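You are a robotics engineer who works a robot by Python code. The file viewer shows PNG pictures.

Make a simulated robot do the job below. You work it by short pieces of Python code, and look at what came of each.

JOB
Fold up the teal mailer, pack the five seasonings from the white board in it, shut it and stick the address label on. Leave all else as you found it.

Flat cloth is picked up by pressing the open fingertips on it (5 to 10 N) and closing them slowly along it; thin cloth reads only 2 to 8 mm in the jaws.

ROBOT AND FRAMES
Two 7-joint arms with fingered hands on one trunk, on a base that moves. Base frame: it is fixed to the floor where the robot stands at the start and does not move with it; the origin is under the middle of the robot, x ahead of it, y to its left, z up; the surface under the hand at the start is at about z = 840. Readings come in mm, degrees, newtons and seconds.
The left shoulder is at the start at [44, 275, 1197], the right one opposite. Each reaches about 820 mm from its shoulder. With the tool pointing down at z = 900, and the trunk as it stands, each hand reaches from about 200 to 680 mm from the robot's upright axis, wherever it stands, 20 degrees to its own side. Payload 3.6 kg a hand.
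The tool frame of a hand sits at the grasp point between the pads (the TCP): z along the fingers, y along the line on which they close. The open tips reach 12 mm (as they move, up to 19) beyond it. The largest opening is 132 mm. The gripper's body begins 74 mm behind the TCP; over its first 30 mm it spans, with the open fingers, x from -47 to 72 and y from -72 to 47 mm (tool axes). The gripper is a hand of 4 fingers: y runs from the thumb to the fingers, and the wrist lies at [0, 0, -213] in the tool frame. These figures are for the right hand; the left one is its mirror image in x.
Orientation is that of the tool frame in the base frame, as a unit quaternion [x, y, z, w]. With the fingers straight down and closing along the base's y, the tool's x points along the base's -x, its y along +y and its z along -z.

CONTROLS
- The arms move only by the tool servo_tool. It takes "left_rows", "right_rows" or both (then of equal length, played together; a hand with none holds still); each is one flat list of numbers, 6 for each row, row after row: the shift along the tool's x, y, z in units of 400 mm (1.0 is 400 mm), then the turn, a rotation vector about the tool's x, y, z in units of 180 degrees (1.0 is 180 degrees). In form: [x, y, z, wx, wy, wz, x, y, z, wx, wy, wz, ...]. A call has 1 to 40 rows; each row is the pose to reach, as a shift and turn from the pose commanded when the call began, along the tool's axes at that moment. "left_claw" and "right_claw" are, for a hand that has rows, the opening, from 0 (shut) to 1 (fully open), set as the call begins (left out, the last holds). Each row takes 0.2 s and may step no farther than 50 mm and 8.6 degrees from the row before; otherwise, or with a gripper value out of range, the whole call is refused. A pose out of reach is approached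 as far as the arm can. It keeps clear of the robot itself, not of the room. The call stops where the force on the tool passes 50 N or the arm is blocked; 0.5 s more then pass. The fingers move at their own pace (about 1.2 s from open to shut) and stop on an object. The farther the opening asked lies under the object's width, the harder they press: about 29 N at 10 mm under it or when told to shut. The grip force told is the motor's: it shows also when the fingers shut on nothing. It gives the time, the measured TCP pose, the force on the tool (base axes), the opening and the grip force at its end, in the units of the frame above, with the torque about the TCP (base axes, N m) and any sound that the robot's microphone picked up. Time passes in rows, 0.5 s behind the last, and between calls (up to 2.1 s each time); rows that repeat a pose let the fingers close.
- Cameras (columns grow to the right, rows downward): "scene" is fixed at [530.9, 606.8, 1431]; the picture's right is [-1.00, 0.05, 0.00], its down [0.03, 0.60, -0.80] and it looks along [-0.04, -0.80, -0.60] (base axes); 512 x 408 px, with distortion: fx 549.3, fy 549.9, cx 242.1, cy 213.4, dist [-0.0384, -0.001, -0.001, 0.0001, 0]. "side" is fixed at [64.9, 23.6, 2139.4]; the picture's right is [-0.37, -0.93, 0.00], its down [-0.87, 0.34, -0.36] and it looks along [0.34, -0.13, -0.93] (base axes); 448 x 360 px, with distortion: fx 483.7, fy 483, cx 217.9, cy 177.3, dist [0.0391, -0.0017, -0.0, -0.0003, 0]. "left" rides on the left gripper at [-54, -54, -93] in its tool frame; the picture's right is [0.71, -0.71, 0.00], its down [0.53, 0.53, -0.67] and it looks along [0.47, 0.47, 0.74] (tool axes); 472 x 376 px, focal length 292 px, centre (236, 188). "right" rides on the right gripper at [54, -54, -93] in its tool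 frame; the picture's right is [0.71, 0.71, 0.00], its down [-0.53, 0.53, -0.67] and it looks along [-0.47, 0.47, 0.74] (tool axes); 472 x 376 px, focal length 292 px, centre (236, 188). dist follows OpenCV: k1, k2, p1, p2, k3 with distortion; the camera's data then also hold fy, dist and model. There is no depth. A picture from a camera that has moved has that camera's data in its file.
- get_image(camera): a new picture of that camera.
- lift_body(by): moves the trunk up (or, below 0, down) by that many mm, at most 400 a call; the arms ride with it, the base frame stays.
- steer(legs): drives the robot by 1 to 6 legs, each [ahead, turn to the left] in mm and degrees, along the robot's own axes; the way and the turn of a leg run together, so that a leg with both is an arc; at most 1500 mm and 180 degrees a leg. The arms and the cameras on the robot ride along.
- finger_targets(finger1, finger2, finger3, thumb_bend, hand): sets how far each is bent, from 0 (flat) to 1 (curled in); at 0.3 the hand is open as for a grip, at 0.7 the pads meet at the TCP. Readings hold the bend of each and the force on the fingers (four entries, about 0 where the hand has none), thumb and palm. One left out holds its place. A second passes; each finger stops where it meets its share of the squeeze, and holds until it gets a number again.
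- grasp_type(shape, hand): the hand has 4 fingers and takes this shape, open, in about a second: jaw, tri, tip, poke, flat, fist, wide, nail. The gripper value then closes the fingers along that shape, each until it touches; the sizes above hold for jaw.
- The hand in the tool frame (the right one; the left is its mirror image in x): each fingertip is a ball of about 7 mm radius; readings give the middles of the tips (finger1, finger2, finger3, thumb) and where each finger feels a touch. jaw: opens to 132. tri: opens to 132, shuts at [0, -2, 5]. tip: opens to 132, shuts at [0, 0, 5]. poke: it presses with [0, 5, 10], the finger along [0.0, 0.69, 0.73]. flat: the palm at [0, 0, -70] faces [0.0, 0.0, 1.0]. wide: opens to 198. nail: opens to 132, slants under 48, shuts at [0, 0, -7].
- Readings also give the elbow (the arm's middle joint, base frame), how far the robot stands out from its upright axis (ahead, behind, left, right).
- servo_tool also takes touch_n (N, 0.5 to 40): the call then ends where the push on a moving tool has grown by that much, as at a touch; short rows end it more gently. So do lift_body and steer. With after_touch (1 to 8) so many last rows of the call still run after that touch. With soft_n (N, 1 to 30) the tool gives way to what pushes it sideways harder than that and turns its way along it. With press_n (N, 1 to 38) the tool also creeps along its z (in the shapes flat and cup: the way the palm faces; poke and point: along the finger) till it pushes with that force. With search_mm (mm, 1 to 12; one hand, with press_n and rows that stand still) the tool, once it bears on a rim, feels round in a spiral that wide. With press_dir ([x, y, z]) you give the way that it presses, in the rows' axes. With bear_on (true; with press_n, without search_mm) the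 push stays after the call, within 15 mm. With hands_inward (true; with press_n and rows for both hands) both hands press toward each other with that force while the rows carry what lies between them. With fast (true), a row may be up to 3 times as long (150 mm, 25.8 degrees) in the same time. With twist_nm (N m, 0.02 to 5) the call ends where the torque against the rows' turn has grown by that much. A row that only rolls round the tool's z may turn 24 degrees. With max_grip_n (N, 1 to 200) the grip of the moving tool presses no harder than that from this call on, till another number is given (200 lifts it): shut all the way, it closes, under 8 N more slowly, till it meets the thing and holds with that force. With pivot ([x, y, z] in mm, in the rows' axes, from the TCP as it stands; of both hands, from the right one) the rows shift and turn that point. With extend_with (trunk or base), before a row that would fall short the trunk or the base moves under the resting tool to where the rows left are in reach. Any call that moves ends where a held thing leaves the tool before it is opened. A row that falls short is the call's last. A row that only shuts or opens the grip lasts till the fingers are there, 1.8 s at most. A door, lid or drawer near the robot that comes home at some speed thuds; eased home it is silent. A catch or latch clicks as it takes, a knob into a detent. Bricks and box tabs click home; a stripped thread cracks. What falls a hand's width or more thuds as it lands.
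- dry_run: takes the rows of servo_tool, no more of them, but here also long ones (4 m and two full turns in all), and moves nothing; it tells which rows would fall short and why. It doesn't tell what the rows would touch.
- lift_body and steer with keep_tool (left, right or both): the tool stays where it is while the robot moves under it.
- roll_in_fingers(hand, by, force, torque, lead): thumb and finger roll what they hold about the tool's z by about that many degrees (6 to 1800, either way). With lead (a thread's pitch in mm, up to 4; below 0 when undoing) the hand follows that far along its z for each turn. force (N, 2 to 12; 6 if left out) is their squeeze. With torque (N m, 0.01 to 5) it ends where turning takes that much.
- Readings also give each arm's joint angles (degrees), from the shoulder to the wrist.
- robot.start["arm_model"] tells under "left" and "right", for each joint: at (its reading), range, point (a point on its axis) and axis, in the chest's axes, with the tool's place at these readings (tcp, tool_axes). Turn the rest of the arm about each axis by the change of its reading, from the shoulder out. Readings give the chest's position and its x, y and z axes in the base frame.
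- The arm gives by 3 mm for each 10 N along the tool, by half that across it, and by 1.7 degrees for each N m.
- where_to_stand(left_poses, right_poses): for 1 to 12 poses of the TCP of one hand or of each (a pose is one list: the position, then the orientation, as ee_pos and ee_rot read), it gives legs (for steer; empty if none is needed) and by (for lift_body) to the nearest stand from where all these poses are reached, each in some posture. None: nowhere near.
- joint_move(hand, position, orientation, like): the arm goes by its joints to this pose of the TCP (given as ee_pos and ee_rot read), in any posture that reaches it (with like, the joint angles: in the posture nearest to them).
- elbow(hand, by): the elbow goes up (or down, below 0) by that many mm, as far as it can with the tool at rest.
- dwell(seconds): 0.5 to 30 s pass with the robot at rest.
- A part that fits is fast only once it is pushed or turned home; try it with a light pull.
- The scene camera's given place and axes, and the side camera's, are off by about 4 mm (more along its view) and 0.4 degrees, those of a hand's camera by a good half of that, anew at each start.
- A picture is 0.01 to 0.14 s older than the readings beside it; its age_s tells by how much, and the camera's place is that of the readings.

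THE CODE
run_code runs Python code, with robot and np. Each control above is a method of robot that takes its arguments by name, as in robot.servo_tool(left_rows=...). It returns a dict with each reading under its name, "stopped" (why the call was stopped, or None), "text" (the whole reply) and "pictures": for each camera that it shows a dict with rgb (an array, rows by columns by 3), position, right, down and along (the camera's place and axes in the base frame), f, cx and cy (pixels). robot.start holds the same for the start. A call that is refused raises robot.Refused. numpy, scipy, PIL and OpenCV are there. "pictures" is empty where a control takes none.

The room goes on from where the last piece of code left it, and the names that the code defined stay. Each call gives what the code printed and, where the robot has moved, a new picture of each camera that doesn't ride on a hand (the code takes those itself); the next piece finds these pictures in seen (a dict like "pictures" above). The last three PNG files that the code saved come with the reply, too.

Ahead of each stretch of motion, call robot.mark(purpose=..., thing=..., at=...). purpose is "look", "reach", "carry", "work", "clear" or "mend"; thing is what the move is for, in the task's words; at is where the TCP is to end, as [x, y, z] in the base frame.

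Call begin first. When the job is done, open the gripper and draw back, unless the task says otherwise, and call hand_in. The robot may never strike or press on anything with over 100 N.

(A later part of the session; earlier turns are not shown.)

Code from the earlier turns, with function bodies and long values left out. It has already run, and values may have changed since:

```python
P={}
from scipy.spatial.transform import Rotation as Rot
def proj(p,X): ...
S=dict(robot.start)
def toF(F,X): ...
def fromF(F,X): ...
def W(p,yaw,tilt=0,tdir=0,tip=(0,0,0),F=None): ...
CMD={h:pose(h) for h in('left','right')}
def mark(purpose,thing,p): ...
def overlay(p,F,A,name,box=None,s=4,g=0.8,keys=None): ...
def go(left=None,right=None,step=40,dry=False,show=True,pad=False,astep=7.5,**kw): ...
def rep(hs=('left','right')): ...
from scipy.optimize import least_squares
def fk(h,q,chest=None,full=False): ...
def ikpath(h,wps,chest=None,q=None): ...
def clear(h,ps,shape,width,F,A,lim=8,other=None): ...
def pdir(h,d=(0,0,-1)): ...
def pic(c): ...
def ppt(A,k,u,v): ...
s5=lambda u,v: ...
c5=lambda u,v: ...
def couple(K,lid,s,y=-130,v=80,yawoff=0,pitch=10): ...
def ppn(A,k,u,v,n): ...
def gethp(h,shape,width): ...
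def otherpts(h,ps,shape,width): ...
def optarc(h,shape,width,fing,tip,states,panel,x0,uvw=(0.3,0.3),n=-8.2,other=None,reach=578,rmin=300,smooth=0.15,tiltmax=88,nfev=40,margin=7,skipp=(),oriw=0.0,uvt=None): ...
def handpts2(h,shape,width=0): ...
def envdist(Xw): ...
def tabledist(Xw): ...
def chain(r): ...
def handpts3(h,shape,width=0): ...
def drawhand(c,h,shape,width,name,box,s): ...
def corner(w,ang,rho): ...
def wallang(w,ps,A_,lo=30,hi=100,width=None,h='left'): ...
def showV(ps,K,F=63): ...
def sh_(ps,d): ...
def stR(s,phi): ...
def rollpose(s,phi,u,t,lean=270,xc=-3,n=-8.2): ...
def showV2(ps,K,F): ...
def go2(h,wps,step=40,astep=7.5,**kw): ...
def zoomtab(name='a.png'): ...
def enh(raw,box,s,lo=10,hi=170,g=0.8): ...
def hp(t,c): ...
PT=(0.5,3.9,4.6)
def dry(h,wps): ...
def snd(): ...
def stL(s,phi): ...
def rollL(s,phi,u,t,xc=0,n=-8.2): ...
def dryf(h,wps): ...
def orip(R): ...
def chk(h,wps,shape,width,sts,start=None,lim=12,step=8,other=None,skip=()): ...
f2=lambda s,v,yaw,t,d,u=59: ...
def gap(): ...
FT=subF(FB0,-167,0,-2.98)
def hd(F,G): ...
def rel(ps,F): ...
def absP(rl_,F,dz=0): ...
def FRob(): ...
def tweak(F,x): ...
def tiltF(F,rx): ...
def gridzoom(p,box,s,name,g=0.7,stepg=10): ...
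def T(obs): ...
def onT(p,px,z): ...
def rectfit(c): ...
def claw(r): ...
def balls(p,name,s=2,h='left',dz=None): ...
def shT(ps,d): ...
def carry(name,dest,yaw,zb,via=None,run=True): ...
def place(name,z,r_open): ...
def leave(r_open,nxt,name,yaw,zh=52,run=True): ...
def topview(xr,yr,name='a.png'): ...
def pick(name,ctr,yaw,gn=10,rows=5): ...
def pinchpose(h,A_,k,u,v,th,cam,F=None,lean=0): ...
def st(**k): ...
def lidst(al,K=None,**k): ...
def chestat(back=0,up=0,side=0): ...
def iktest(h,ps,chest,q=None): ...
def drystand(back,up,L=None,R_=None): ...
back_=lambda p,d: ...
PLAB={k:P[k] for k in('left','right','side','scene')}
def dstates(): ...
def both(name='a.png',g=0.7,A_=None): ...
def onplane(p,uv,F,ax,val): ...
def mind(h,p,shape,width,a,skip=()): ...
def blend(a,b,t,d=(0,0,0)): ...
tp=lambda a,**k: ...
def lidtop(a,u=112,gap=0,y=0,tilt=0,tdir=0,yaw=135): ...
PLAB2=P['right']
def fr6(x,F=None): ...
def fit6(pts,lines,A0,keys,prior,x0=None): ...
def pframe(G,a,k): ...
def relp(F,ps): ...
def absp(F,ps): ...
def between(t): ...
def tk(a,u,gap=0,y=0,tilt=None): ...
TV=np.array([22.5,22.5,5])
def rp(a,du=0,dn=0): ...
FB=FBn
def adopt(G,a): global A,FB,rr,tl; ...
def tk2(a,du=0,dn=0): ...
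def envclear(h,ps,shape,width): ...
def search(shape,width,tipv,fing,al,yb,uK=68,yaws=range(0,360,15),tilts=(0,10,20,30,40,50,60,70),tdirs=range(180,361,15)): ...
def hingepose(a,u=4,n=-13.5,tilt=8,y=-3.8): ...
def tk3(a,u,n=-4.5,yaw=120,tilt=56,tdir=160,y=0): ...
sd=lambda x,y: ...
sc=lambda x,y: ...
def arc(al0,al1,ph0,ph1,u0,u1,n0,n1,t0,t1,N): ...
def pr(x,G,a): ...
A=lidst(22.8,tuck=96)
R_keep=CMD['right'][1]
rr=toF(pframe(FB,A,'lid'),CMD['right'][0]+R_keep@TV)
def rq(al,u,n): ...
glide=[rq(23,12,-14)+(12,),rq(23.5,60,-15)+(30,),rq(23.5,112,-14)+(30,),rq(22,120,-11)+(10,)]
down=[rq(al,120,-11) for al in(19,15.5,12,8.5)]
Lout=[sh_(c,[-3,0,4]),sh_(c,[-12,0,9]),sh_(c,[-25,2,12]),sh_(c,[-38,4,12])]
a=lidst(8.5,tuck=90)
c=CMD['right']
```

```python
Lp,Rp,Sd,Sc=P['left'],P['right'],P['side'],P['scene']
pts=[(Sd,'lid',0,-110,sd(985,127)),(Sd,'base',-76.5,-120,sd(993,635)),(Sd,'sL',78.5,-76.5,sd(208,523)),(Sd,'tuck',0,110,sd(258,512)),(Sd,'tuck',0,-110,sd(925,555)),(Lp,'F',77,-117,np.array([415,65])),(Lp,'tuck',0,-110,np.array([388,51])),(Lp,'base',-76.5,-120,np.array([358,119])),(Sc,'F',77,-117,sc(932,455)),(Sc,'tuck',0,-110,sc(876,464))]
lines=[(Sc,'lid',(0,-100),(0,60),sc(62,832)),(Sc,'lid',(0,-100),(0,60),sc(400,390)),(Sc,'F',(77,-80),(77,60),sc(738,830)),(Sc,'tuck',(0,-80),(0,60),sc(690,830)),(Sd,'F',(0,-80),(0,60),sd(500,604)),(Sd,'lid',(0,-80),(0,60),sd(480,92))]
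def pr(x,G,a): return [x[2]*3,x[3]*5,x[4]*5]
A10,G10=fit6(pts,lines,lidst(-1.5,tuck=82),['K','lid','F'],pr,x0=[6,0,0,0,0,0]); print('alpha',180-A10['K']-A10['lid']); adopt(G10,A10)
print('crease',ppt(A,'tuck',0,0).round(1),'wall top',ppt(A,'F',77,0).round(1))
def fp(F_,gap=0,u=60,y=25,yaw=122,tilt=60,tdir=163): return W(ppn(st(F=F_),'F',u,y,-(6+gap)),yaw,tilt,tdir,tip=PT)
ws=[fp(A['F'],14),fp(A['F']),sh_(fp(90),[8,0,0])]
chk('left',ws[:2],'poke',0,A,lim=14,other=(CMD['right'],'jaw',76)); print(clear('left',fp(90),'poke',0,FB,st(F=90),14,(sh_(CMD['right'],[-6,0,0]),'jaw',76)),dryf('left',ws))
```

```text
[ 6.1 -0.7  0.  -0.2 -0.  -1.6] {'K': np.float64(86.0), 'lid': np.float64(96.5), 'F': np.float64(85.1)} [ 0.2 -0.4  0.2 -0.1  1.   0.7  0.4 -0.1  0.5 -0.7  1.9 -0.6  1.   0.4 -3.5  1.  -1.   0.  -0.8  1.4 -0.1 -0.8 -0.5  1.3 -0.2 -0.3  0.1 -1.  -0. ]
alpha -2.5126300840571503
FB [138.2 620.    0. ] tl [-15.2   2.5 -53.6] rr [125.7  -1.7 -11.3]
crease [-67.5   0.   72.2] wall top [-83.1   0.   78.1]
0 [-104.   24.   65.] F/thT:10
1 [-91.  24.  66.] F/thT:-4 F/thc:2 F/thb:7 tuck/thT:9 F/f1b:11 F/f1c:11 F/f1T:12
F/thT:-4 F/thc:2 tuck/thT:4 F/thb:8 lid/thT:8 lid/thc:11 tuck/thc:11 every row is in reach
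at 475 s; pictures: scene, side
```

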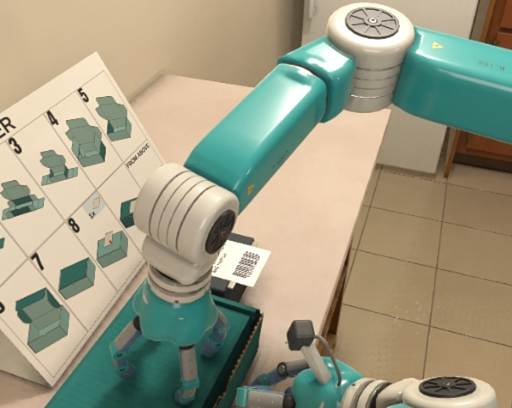

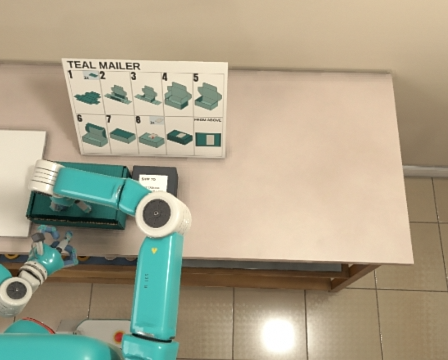

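```python
k=dict(u=56,y=4)
mark('work','lid of the mailer',CMD['right'][0]); go(right=[CMD['right']]*3,press_n=14,press_dir=pdir('right'),bear_on=True)
end=sh_(fp(90,**k),[6,0,0])
mark('work','front wall of the mailer',end[0]); go(left=[fp(A['F'],16,**k)+(30,),fp(A['F'],5,**k)+(12,)],show=False); go(left=[end],step=3,touch_n=10); rep(['right']); snd()
pic('side');pic('scene'); pic('right'); pic('left')
enh(P['left'],(0,0,472,376),2,0,200,0.6).save('c.png'); enh(P['scene'],(30,200,330,408),4,0,255,0.7).save('b.png'); enh(P['side'],(0,150,160,260),8,0,255,0.7).save('a.png')
```

```text
t 475.8 stopped None
right tcpB [-13.3  -1.2  94.5] F_B [ 0.2 -1.  13.8] w 75.6 ff [7.6, 5.7, 0.1, 0.0, 0.0, 0.1] err [-0.3 -0.2  4.1] roterr [0. 0. 0.]
   tips [[-43.7, -33.4, 84.2], [-43.2, 29.0, 84.6], [17.7, 31.1, 95.1], [18.3, -32.4, 95.0]] q [96.3, 29.7, -86.0, 86.9, -90.7, 76.5, 123.9]
  >> right_touch: [[44.1, 4.0, 12.2], [3.6, 45.5, 11.2], -, -]
t 479.2 stopped None
left tcpB [-85.9   2.6  63.4] F_B [-7.3 -1.6  1.5] w 0.0 ff [0.1, 0.1, 0.1, 0.0, 7.3, 0.0] err [-6.5  0.   0.9] roterr [ 0.1  0.7 -0. ]
   tips [[-98.1, 21.7, 88.3], [-111.2, 23.5, 65.4], [-118.8, -2.2, 66.3], [-83.3, 2.9, 60.3]] q [92.7, 19.5, -104.2, 120.3, -162.9, 86.3, 79.0]
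  >> left_touch: [-, -, -, [-4.1, 2.6, 11.4]]
t 479.2 stopped None
right tcpB [-13.4  -2.   95. ] F_B [ 2.8 -0.1 13.8] w 75.6 ff [7.0, 6.1, 0.0, 0.0, 0.0, 0.0] err [-0.4 -1.   4.6] roterr [-0.1  0.  -0.1]
   tips [[-43.0, -33.5, 84.5], [-44.6, 29.5, 84.3], [17.7, 30.2, 95.5], [18.2, -33.3, 95.6]] q [96.5, 29.7, -85.9, 86.8, -90.7, 76.6, 124.0]
  >> right_touch: [[44.9, 4.1, 12.1], [4.5, 45.7, 12.7], -, -]
['time: 479.2', 'stops so far: 1, the hardest at 54 N']
at 479 s; pictures: scene, side, c.png, b.png, a.png
```

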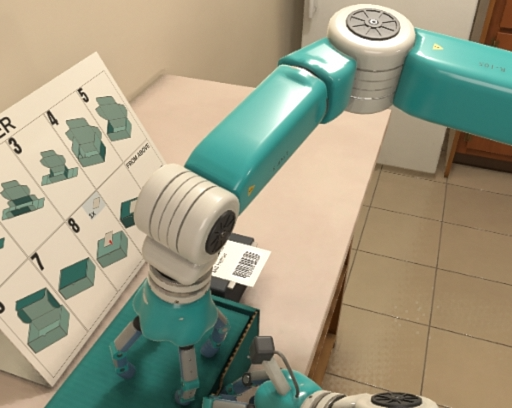

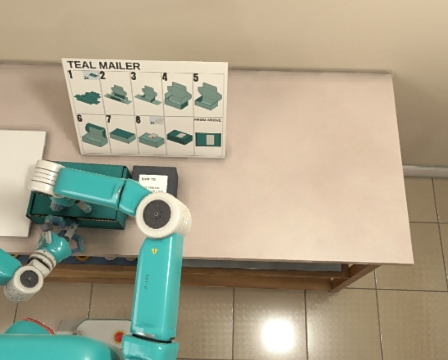

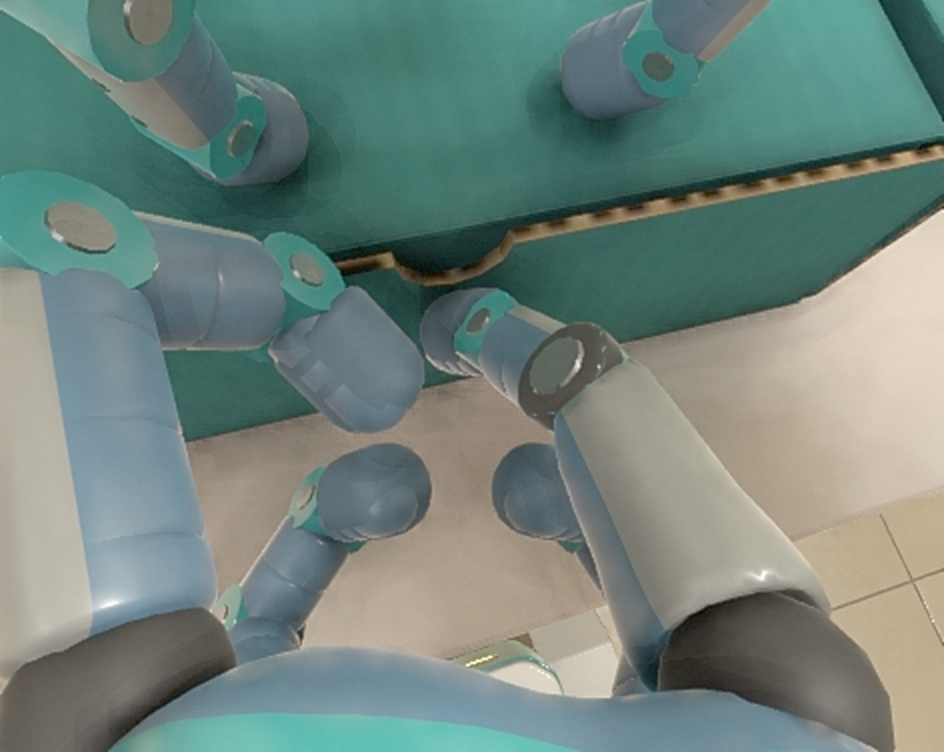

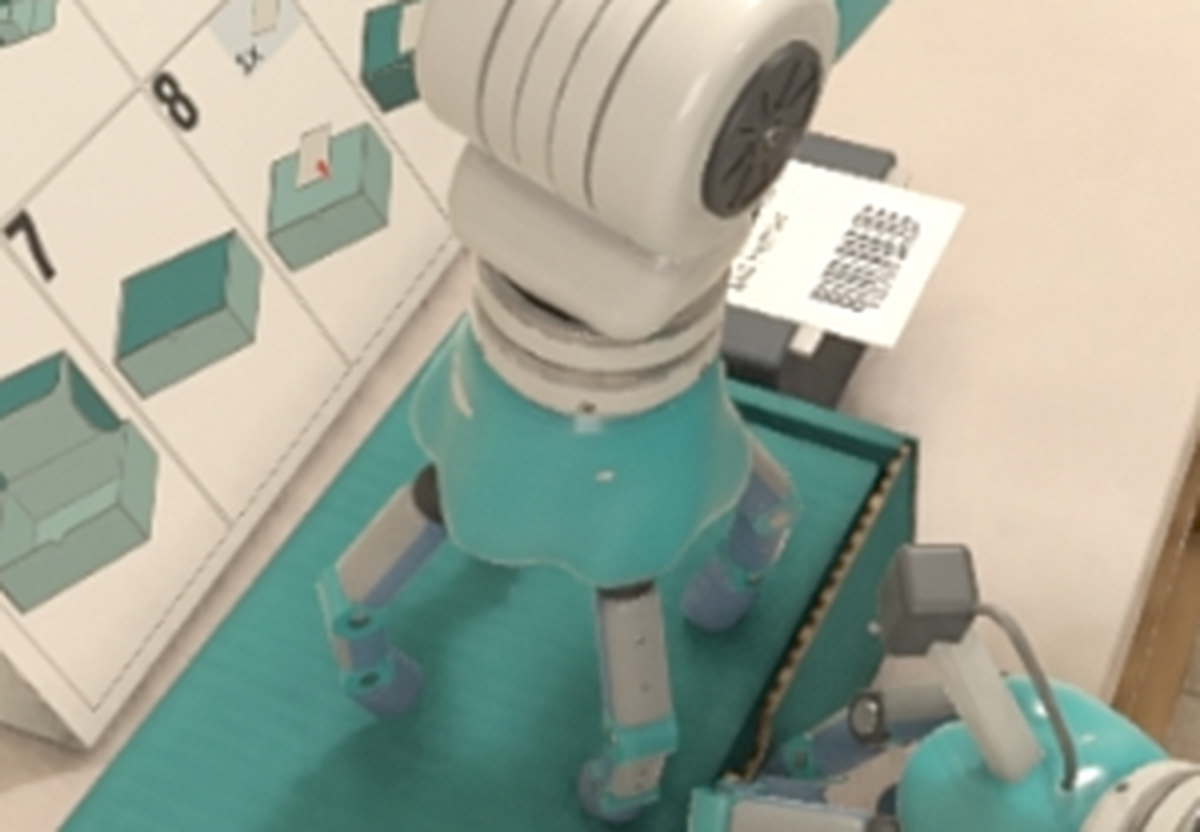

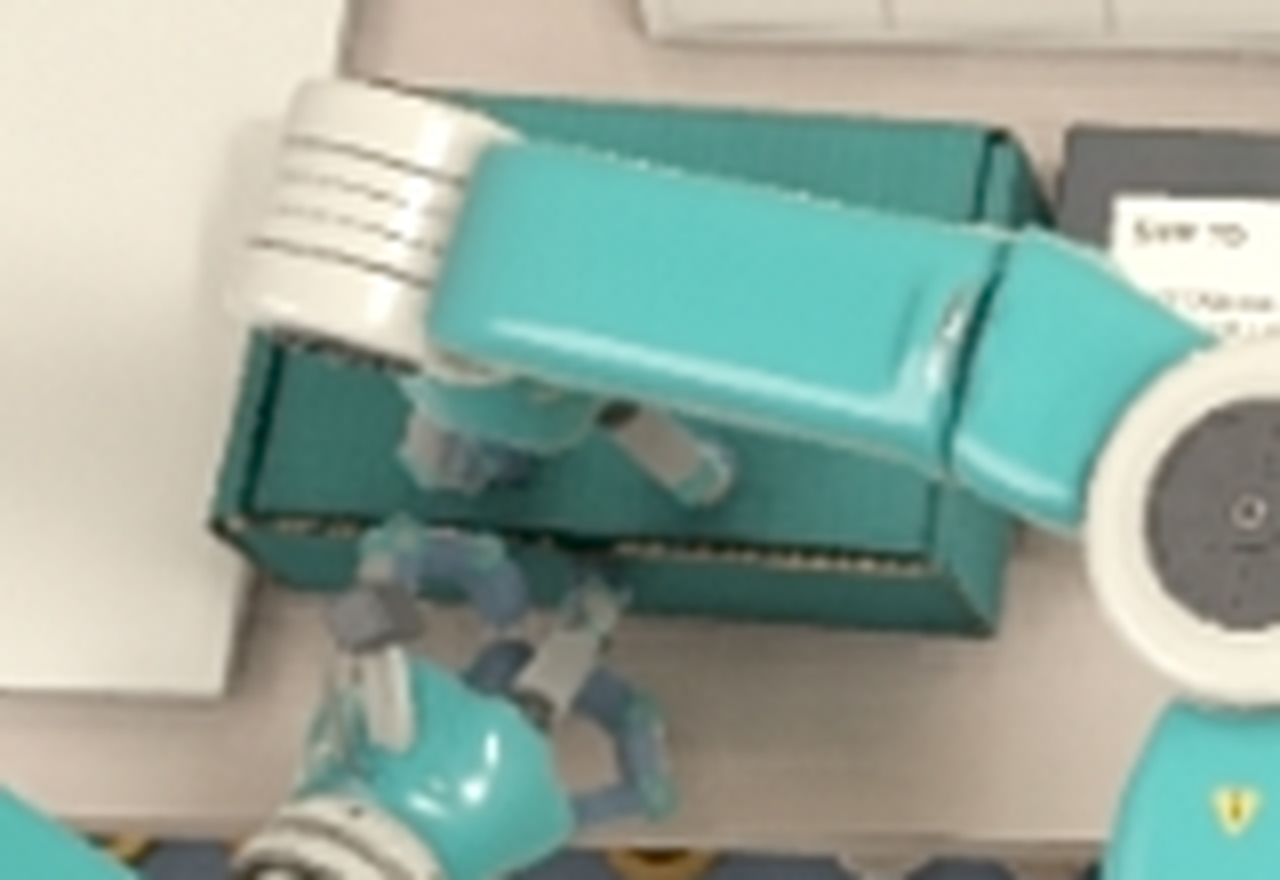

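```python
c=CMD['right']; mark('work','lid of the mailer',sh_(c,[-7,0,0])[0])
go(right=[sh_(c,[-7,0,0])],step=2.5,press_n=15,press_dir=pdir('right'),bear_on=True); rep(['left'])
pic('left'); enh(P['left'],(0,0,472,376),2,0,200,0.6).save('a.png')
```

```text
t 480.3 stopped None
right tcpB [-19.3  -1.4  95.2] F_B [ 4.8 -0.8 16.4] w 75.4 ff [10.7, 5.4, 0.1, 0.0, 0.0, 0.1] err [ 0.3 -0.1  4.7] roterr [0. 0. 0.]
   tips [[-48.2, -32.4, 83.8], [-50.6, 30.0, 84.4], [11.7, 30.9, 95.7], [12.3, -32.6, 95.9]] q [96.6, 30.0, -85.9, 88.2, -90.9, 76.8, 125.1]
  >> right_touch: [[43.6, 3.4, 13.2], [4.2, 45.4, 12.7], -, -]
t 480.3 stopped None
left tcpB [-86.9   3.7  61.4] F_B [-8.8  1.1  0.8] w 0.0 ff [0.1, 0.0, 0.1, 0.1, 8.4, 0.0] err [-7.5  1.1 -1.1] roterr [0.2 0.8 0. ]
   tips [[-99.1, 22.7, 86.4], [-112.3, 24.6, 63.5], [-119.8, -1.2, 64.3], [-84.0, 3.8, 59.0]] q [92.7, 19.5, -104.2, 120.4, -162.8, 86.4, 79.0]
  >> left_touch: [-, -, -, [-4.9, 1.9, 12.3]]
at 480 s; pictures: scene, side, a.png
```

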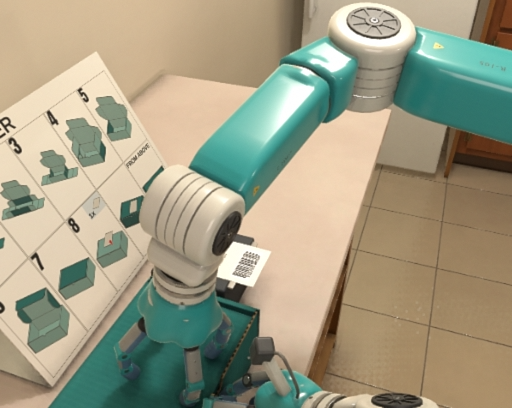

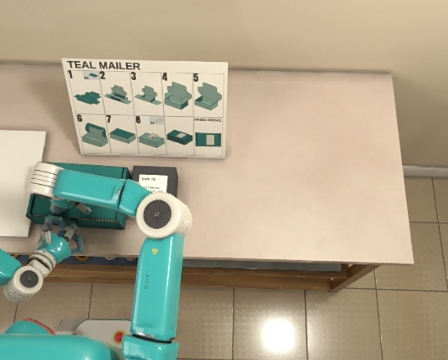

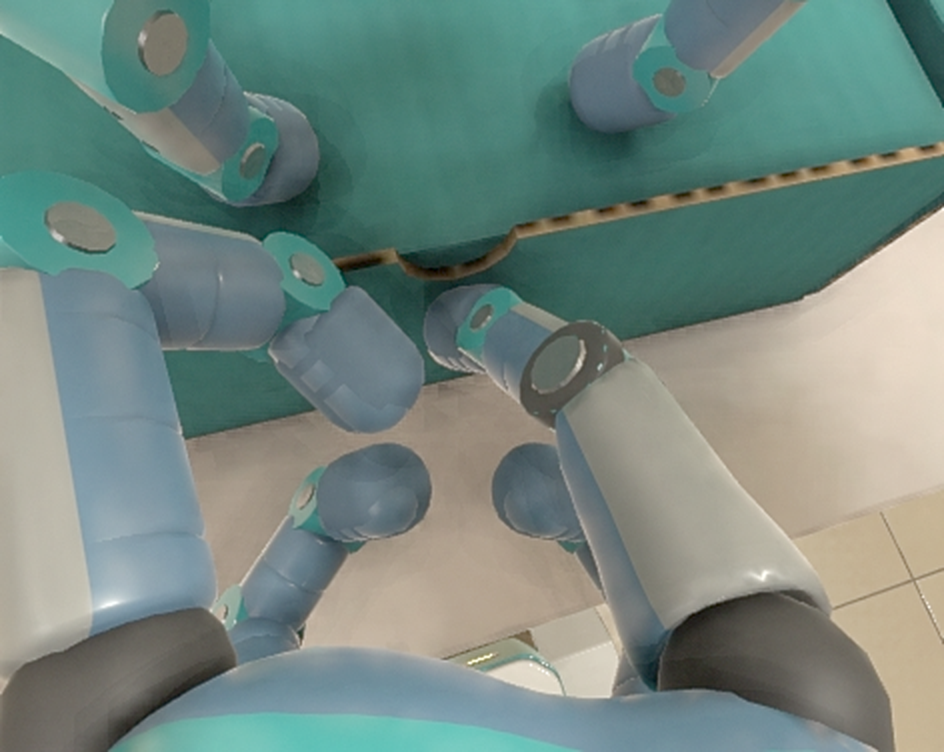

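```python
Sc,Sd=P['scene'],P['side']
s6=lambda x,y:(x/6,100+y/6)
def tri2(obs):
    s=least_squares(lambda X:np.concatenate([(proj(p,fromF(FT,X))-np.array(uv))*np.linalg.norm(fromF(FT,X)-p['position'])/p['f']*w for p,uv,w in obs]),[120,430,75]); return s.x.round(1),s.fun.round(1)
print('far left',tri2([(Sc,sc(580,262),1),(Sd,s6(837,448),.5),(PLAB2,(154,81),1)]))
print('near left',tri2([(Sc,sc(893,347),1),(Sd,s6(811,690),.5),(PLAB2,(257,115.5),1)]))
print('far right',tri2([(Sc,sc(672,130),1),(Sd,s6(1007,455),.5)]))
print('near right',tri2([(Sc,sc(965,207),1),(Sd,s6(986,695),.5)]))
enh(PLAB2,(100,0,320,150),5,0,255,1.0).save('a.png'); enh(PLAB['side'],(120,160,190,225),14,0,255,1.0).save('b.png'); enh(PLAB['scene'],(150,210,290,310),8,0,255,1.0).save('c.png')
```

```text
far left (array([192.7, 462.7,  77.2]), array([ 0. , -0. , -0.4, -0. , -0. , -0.2]))
near left (array([ 78.6, 462.6,  75.9]), array([ 0.3,  0.3, -0. ,  0.2, -0.5, -0.1]))
far right (array([193. , 385.1,  76.2]), array([ 0.1,  0. , -0. , -0.2]))
near right (array([ 79.1, 385.9,  74.5]), array([-0.2, -0.1, -0. ,  0.3]))
at 480 s; pictures: a.png, b.png, c.png
```

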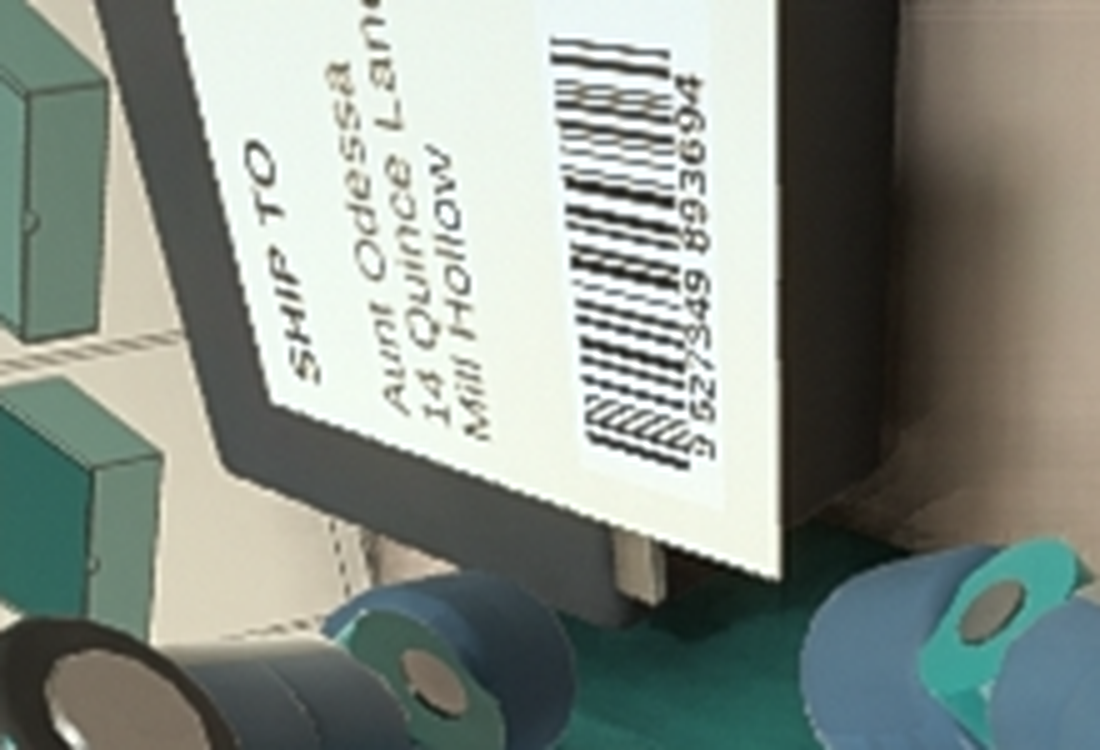

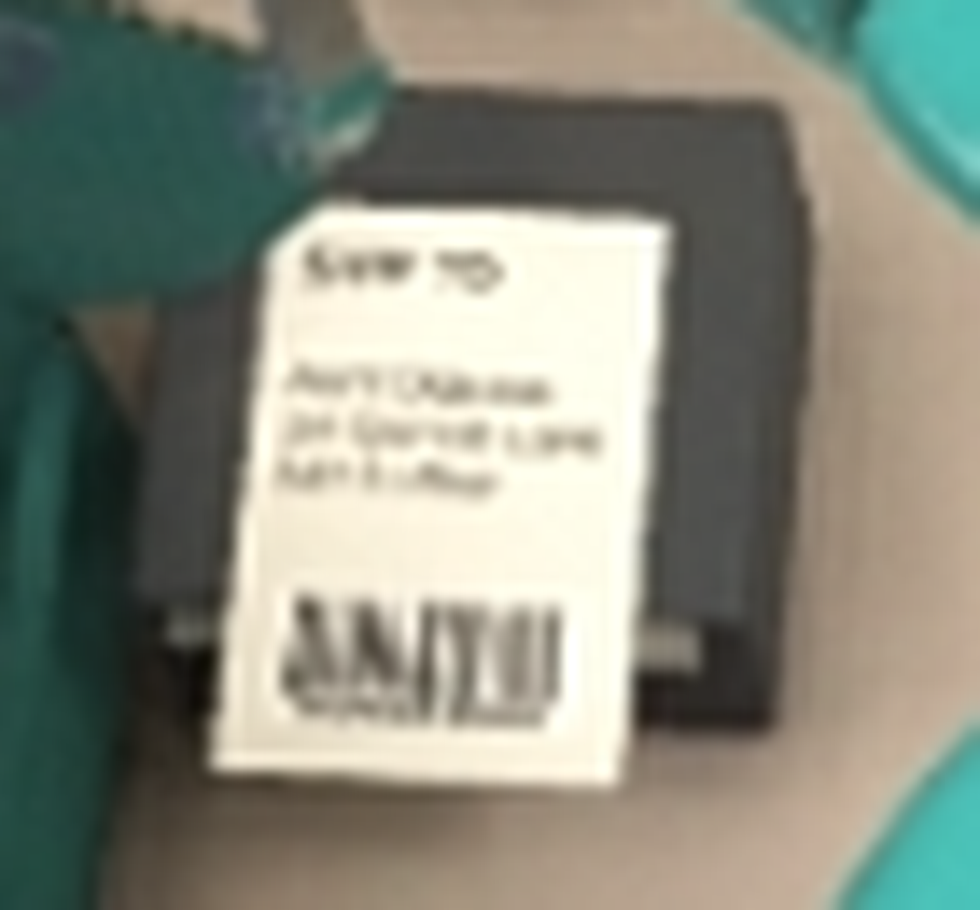

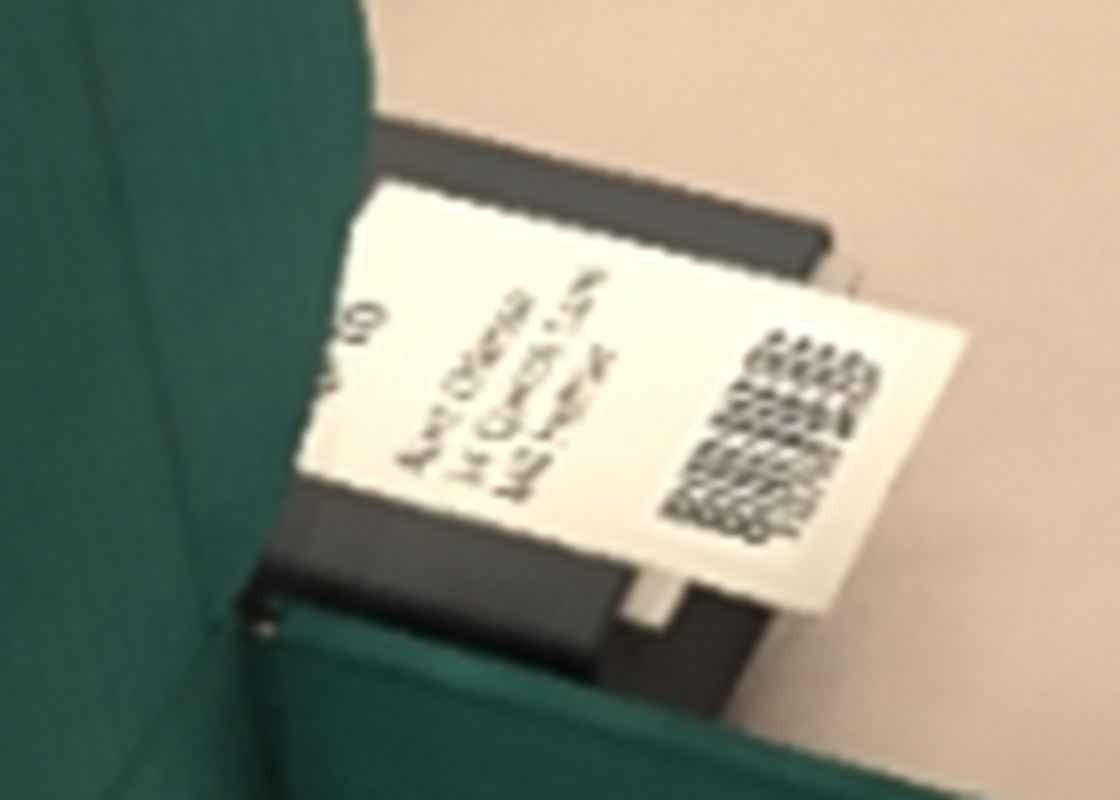

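```python
pic('side'); pic('scene')
enh(P['side'],(135,105,230,160),12,0,255,1.0).save('a.png'); enh(PLAB2,(0,0,140,80),8,0,255,1.0).save('c.png'); enh(P['scene'],(80,135,195,270),8,0,255,1.0).save('b.png')
```

```text
at 480 s; pictures: a.png, c.png, b.png
```

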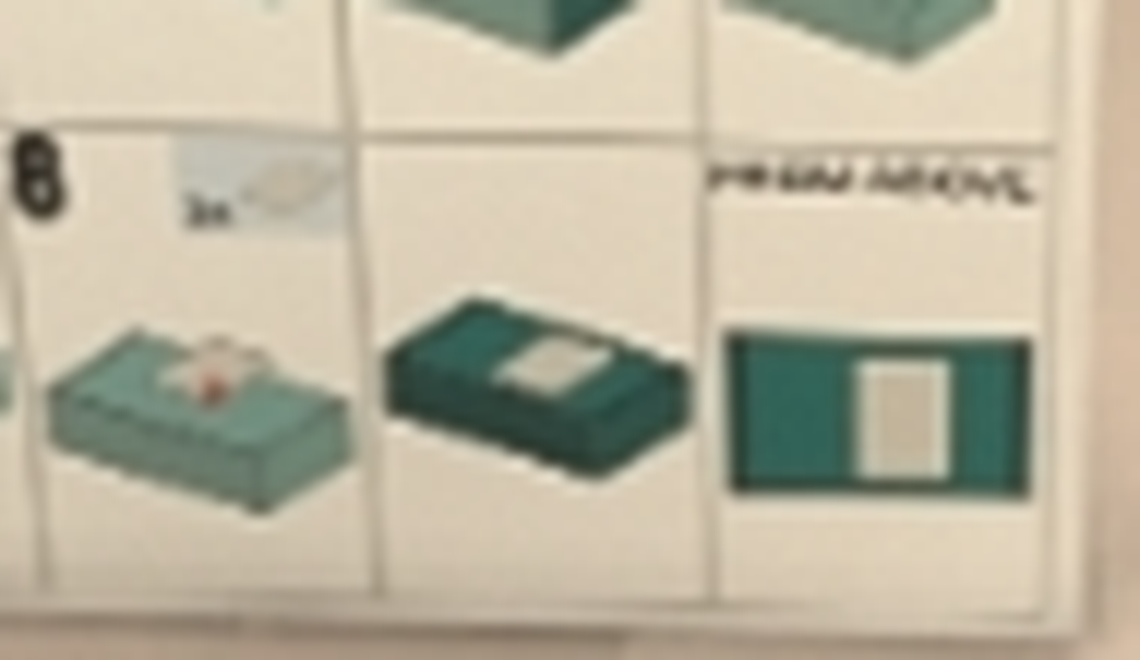

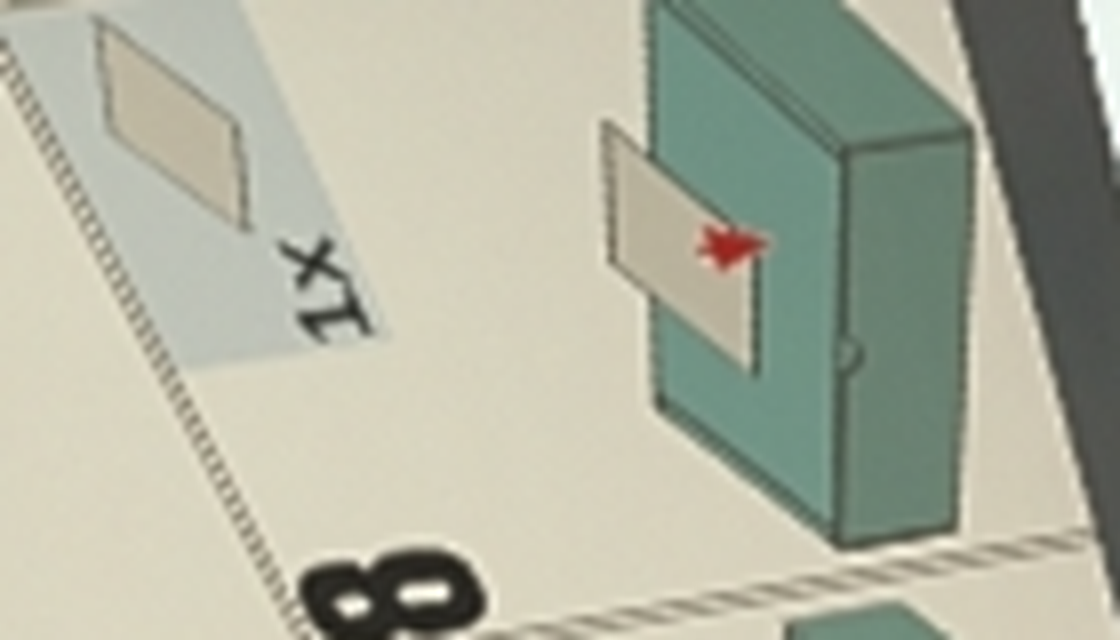

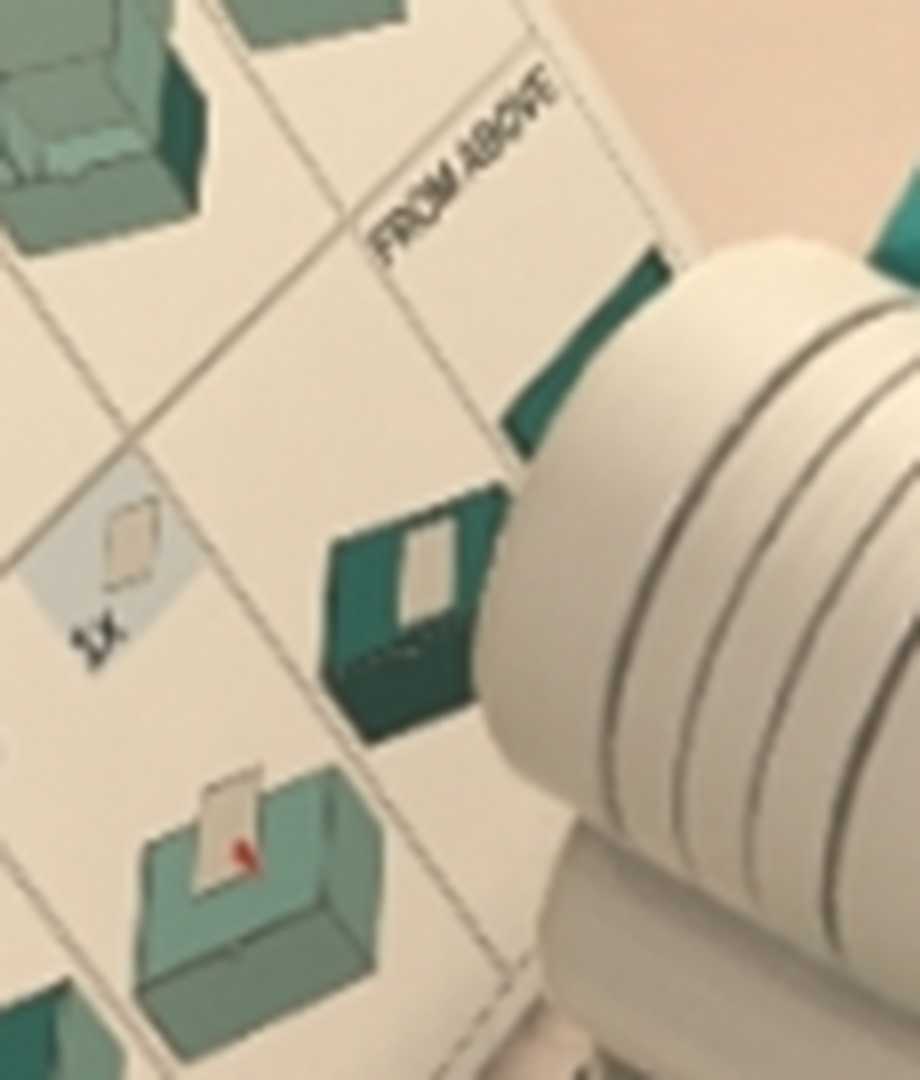

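```python
A=st(K=90,F=90.5,lid=91,tuck=89)
LC=np.array([78.8,424.1,76.0]); DP=10.5   # near edge middle, pinch depth
def labpose(F,p,pitch,head=0):
    """right hand: ball centres at p (frame F), tool pointing along heading `head`, wrist raised by pitch"""
    return W(p,225+head,90-pitch,180+head,tip=(0,0,5),F=F)
gL=labpose(FT,LC+[DP,0,0],0); preL=back_(gL,38)
TH=17; xf=-3+57; pl=labpose(FB,[xf-(114-DP)*np.cos(np.radians(TH)),-18.5,79+(114-DP)*np.sin(np.radians(TH))],TH)
print(toF(FB,pl[0]).round(),clear('right',pl,'jaw',2,FB,A,14),'| open',clear('right',pl,'jaw',16,FB,A,14),envclear('right',gL,'jaw',2),clear('right',gL,'jaw',30,FB,A,25))
c=CMD['right']; up=sh_(c,[0,0,22])
wR=[up,blend(up,preL,0.3,(-10,-25,45)),blend(up,preL,0.65,(-28,-40,40)),sh_(blend(up,preL,0.92),[-16,-16,12]),preL,gL]
wC=[sh_(gL,[0,0,20]),blend(gL,pl,0.2,(-10,-10,55)),blend(gL,pl,0.7,(-5,0,50)),sh_(pl,[0,0,20]),pl]
for b in(0,40,80): print(b,drystand(b,0,R_=wR+wC))
ikpath('right',wR+wC)
```

```text
[-50. -19. 111.] F/f2b:12 F/f3b:12 | open F/f2b:10 F/f3b:10 lid/f2b:12 lid/f3b:12 tuck/f2b:12 tuck/f3b:12 lid/f2c:13 {'disp': (9, 'f2T'), 'label': (-3, 'f2T'), 'stand': (178, 'f2T')} table/f2T:-9 table/f3T:-9 table/f2c:-6 table/f3c:-6 table/f1T:-5 table/thT:-5 table/f2b:-4
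0 right hand would fall short: row 4, 5, 6, 7, 8, 10, 11 (row 4: joint 3, 6 at its end (1 is at the shoulder); short by 15.0 mm and 9.0 degrees; the last pose is in reach with the trunk moved by -50.0 mm; with extend_with the robot looks for a place from which t
40 right hand would fall short: row 4, 5, 6, 7, 8, 11 (row 4: joint 3, 5, 6 at its end (1 is at the shoulder); short by 7.0 mm and 4.0 degrees; the last pose is in reach with the trunk moved by -50.0 mm; with extend_with the robot looks for a place from which the
80 right hand would fall short: row 4, 5, 6, 7, 8, 10, 11 (row 4: joint 3, 5 at its end (1 is at the shoulder); short by 8.0 mm and 5.0 degrees; the last pose is in reach with the trunk moved by -50.0 mm; with extend_with the robot looks for a place from which th
0 [101.  31. -89.  88. -87.  75. 124.] err 0 0 elbow [-160.  353.  382.]
1 [ 114.   38. -102.  116. -103.   81.  128.] err 0 0 elbow [-187.  334.  455.]
2 [ 137.    8. -142.  141. -130.   77.  163.] err 1 0 elbow [-237.  508.  506.]
3 [ 111.   15. -144.  140. -151.  112.  140.] err 18 9 elbow [-164.  434.  396.]
4 [ 106.   20. -144.  136. -161.  112.  126.] err 27 13 elbow [-158.  401.  378.]
5 [ 105.   19. -144.  129. -161.  112.  125.] err 21 11 elbow [-156.  401.  368.]
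6 [ 108.   21. -144.  132. -161.  112.  125.] err 19 10 elbow [-159.  399.  387.]
7 [ 115.   20. -144.  139. -161.  112.  126.] err 8 4 elbow [-171.  413.  426.]
8 [ 127.   10. -134.  132. -144.   96.  125.] err 0 0 elbow [-206.  490.  469.]
9 [ 125.    8. -126.  122. -139.   90.  117.] err 0 0 elbow [-203.  500.  455.]
10 [ 122.    6. -128.  121. -140.   91.  118.] err 0 0 elbow [-197.  505.  436.]
at 480 s; pictures: scene, side
```

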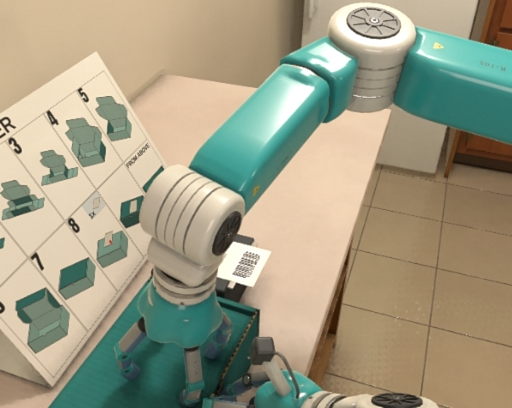

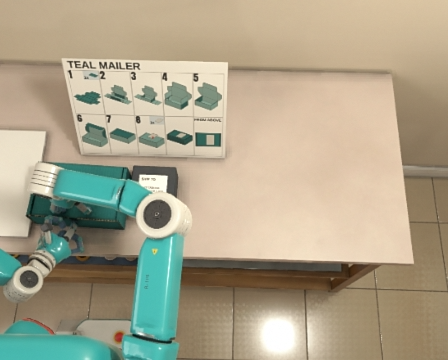

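```python
def labframe(F,near,pitch,head=0):
    """frame of the label: origin at the middle of the near edge, x toward the far edge"""
    R=F[1]@Rot.from_euler('z',head,degrees=True).as_matrix()@Rot.from_euler('y',pitch,degrees=True).as_matrix(); return (fromF(F,np.array(near,float)),R)
def labgrip(head,pitch=0,dp=11,dy=0):
    I=(np.zeros(3),np.eye(3)); return W([dp,dy,0],225+head,90-pitch,180+head,tip=(0,0,5),F=I)
def onlid(TH,dz=0,xf=54,y=-18.5,zl=78.5): return labframe(FB,[xf-114*np.cos(np.radians(TH)),y,zl+dz+114*np.sin(np.radians(TH))],TH)
FL=labframe(FT,LC,0)
for head in(30,45,60):
  for pitch in(0,8):
    rg=labgrip(head,pitch); gL=absp(FL,rg); preL=back_(gL,38); pl=absp(onlid(15),rg)
    wR=[up,blend(up,preL,0.3,(-10,-25,45)),blend(up,preL,0.65,(-28,-40,40)),sh_(blend(up,preL,0.92),[-16,-16,12]),preL,gL]
    wC=[sh_(gL,[0,0,20]),blend(gL,pl,0.2,(-10,-10,45)),blend(gL,pl,0.7,(-5,0,40)),sh_(pl,[0,0,20]),pl,back_(pl,40)]
    print(head,pitch,clear('right',pl,'jaw',16,FB,A,10),'|',drystand(0,0,R_=wR+wC)[:130],'|',drystand(50,0,R_=wR+wC)[:130])
```

```text
30 0 F/f2a:-1 F/f2b:1 lid/f2a:1 lid/f2b:1 tuck/f2a:1 tuck/f2b:2 lid/f2c:5 | right hand would fall short: row 3, 4, 5, 6, 7, 8, 9, 10, 11, 12 (row 3: joint 4 at its end (1 is at the shoulder); short by 40.0  | right hand would fall short: row 3, 4, 5, 6, 7, 8, 9, 10, 11, 12 (row 3: joint 3, 5 at its end (1 is at the shoulder); short by 18
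30 8 F/f2a:5 F/f2b:6 lid/f2a:7 lid/f2b:7 tuck/f2a:7 tuck/f2b:7 lid/f2T:8 | right hand would fall short: row 3, 4, 5, 6, 7, 8, 9, 10, 11, 12 (row 3: joint 4 at its end (1 is at the shoulder); short by 39.0  | right hand would fall short: row 3, 4, 5, 6, 7, 8, 9, 10, 11, 12 (row 3: joint 5 at its end (1 is at the shoulder); short by 12.0 
45 0 lid/f2a:-3 lid/f2b:-2 F/f2a:0 tuck/f2a:1 lid/f2c:4 lid/f2T:6 tuck/f2b:6 | right hand would fall short: row 3, 4, 5, 6, 7, 8, 9, 10, 11, 12 (row 3: joint 4 at its end (1 is at the shoulder); short by 49.0  | right hand would fall short: row 3, 4, 5, 6, 7, 8, 9, 10, 11, 12 (row 3: joint 5 at its end (1 is at the shoulder); short by 39.0 
45 8 lid/f2a:4 lid/f2b:4 lid/f2c:6 F/f2a:7 lid/f2T:7 tuck/f2a:7 tuck/f2b:9 | right hand would fall short: row 3, 4, 5, 6, 7, 8, 9, 10, 11, 12 (row 3: joint 4 at its end (1 is at the shoulder); short by 50.0  | right hand would fall short: row 3, 4 (row 3: joint 5 at its end (1 is at the shoulder); short by 20.0 mm and 10.0 degrees; anothe
60 0 lid/f2a:-6 lid/f2b:-5 F/body:-3 iR/body:-3 rR/body:-3 lid/body:-2 tuck/body:-2 | right hand would fall short: row 3, 4, 5, 6, 7, 8, 9, 10, 11, 12 (row 3: joint 4, 5 at its end (1 is at the shoulder); short by 59 | right hand would fall short: row 3, 4 (row 3: joint 5 at its end (1 is at the shoulder); short by 49.0 mm and 25.0 degrees; anothe
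60 8 lid/f2a:0 lid/f2b:1 lid/f2c:5 F/body:7 iR/body:7 lid/f2T:7 rR/body:7 | right hand would fall short: row 3, 4, 5 (row 3: joint 4, 5 at its end (1 is at the shoulder); short by 52.0 mm and 27.0 degrees;  | every row is in reach
at 480 s; pictures: scene, side
```

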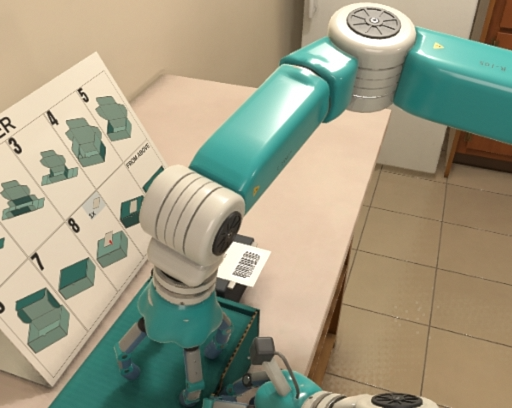

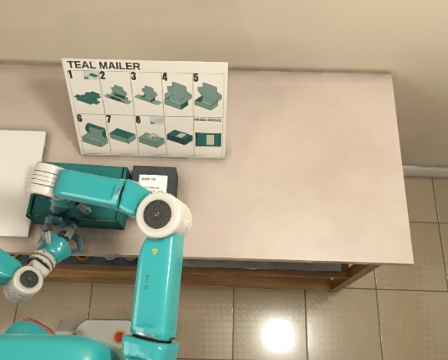

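```python
for b in(0,60):
 for head,pitch in((0,0),(0,8),(15,5),(25,8)):
    rg=labgrip(head,pitch); gL=absp(FL,rg); preL=back_(gL,38); pl=absp(onlid(15),rg); seen_=[]
    for q0 in([0,20,0,120,0,30,0],[10,40,-20,120,-90,40,0],[10,40,-20,120,90,-40,0],[0,20,0,120,-150,40,90],[20,60,-30,120,-100,60,60]):
        o=iktest('right',[preL,gL,sh_(gL,[0,0,50]),sh_(pl,[0,0,30]),pl,back_(pl,40)],chestat(b,0),q0)
        e=max(x[1] for x in o); key=tuple((o[0][0]/25).round())
        if key in seen_: continue
        seen_.append(key); print(b,head,pitch,'maxerr %.0f'%e,np.round(o[0][0]).astype(int),np.round(o[2][0]).astype(int),np.round(o[4][0]).astype(int),'elbow',toF(FT,fk('right',o[0][0],chestat(b,0),True)[2][3]).round())
```

```text
0 0 0 maxerr 0 [-27 -15 -11 132  10 -18 109] [-12  -7 -12 135 -14 -33 138] [  6 -12 -42 119 -52 -67 169] elbow [-448.  457.   21.]
0 0 0 maxerr 41 [ -27  -19  -10  132 -160   19  -83] [ -15  -20   -3  134 -161   30  -81] [ -18  -20  -22  120 -161   18  -85] elbow [-447.  475.   27.]
0 0 0 maxerr 0 [-15  18 -27 133 128  36  10] [  1  28 -31 136 138  54  11] [ 17  -1 -48 119 132  79   0] elbow [-409.  283.    7.]
0 0 8 maxerr 0 [-23 -14 -13 138  -6 -34 124] [ -8  -5 -13 139 -16 -49 141] [ 12 -12 -40 120 -45 -79 166] elbow [-435.  447.   13.]
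0 0 8 maxerr 48 [ -25  -20   -6  137 -161   32  -81] [ -12  -20    1  137 -161   43  -79] [ -15  -20  -18  123 -161   33  -80] elbow [-437.  477.   24.]
0 0 8 maxerr 0 [ -9  23 -30 139 141  52   3] [  6  30 -31 140 150  66   5] [ 18  -5 -44 121 139  86  -7] elbow [-376.  255.   10.]
0 15 5 maxerr 0 [-20  -2  -2 136  33 -36 105] [ -8   3  -3 138  19 -44 123] [  6  -8 -34 127 -25 -66 154] elbow [-428.  377.    0.]
0 15 5 maxerr 28 [ -20    1   -3  136 -150   34  -71] [  -8   -5    1  138 -156   48  -68] [  -9  -20  -15  126 -161   47  -75] elbow [-429.  361.    0.]
0 15 5 maxerr 0 [ -5  49 -33 137 142  40  27] [ 19  63 -48 139 148  55  40] [ 15   4 -40 127 156  73 -11] elbow [-344.  138.   85.]
0 15 5 maxerr 28 [ -19    8   -7  136 -159   31  -58] [  -8   -5    0  138 -156   47  -68] [  -9  -20  -15  126 -161   47  -75] elbow [-428.  324.    3.]
0 25 8 maxerr 0 [-15   8   3 135  47 -44 103] [ -4   9   3 136  37 -51 117] [  8  -4 -28 129  -6 -68 145] elbow [-406.  319.   -2.]
0 25 8 maxerr 10 [ -15   20   -3  135 -140   35  -62] [  -4    8    3  136 -143   52  -65] [ 136   -1 -144  128 -161   74  141] elbow [-406.  260.   13.]
0 25 8 maxerr 8 [  1  66 -37 136 143  33  43] [ 33  77 -63 138 146  46  57] [  9  -2 -35 128 161  68 -24] elbow [-309.   87.  159.]
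60 0 0 maxerr 0 [-13 -16  -5 124   4 -21 115] [ -1  -7  -7 125 -14 -34 140] [ 15 -13 -33 110 -47 -63 169] elbow [-445.  452.    4.]
60 0 0 maxerr 38 [ -14  -20   -2  124 -161   22  -82] [  -2  -20    4  124 -161   31  -81] [  -2  -20  -12  110 -161   23  -80] elbow [-444.  471.   10.]
60 0 0 maxerr 0 [ -4  19 -26 125 133  39  11] [ 11  30 -31 126 142  54  15] [ 24   0 -41 110 139  75   2] elbow [-403.  276.    1.]
60 0 8 maxerr 0 [-10 -13  -7 129  -8 -37 127] [  3  -4  -8 128 -14 -49 142] [ 21 -12 -32 111 -39 -76 167] elbow [-430.  440.   -1.]
60 0 8 maxerr 44 [ -11  -20    2  128 -161   34  -80] [   1  -20    9  127 -161   43  -79] [   1  -20   -8  114 -161   38  -75] elbow [-433.  469.    8.]
60 0 8 maxerr 0 [  2  24 -28 130 147  53   4] [ 15  33 -31 129 155  64   9] [ 26  -4 -37 111 145  82  -5] elbow [-371.  249.   11.]
60 15 5 maxerr 0 [ -8  -3   1 127  30 -38 107] [  3   3  -1 127  19 -44 123] [ 15  -8 -26 117 -20 -63 154] elbow [-424.  377.  -11.]
60 15 5 maxerr 24 [  -8    2   -1  127 -153   36  -67] [   3   -4    4  127 -158   47  -67] [   5  -20   -6  116 -161   49  -73] elbow [-424.  355.  -11.]
60 15 5 maxerr 0 [  7  51 -36 128 147  40  31] [ 34  64 -58 129 151  54  49] [ 20   0 -31 117 161  67 -16] elbow [-341.  135.   94.]
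60 15 5 maxerr 24 [  -8    9   -5  127 -161   33  -54] [   3   -4    3  127 -158   47  -66] [   5  -20   -6  116 -161   49  -73] elbow [-423.  317.   -8.]
60 25 8 maxerr 0 [ -4   7   5 126  45 -46 104] [  6   9   4 126  37 -50 116] [ 17  -4 -21 118  -1 -65 145] elbow [-403.  324.  -10.]
60 25 8 maxerr 12 [  -4   22   -4  126 -142   35  -58] [   6   10    3  126 -143   50  -64] [  51   39  -53  119 -161   63   18] elbow [-402.  250.    9.]
60 25 8 maxerr 12 [ 16  66 -45 127 146  32  47] [ 49  75 -75 128 147  43  65] [  99   40 -124  119  161   63  100] elbow [-313.   92.  169.]
at 480 s; pictures: none, as the robot has not moved
```

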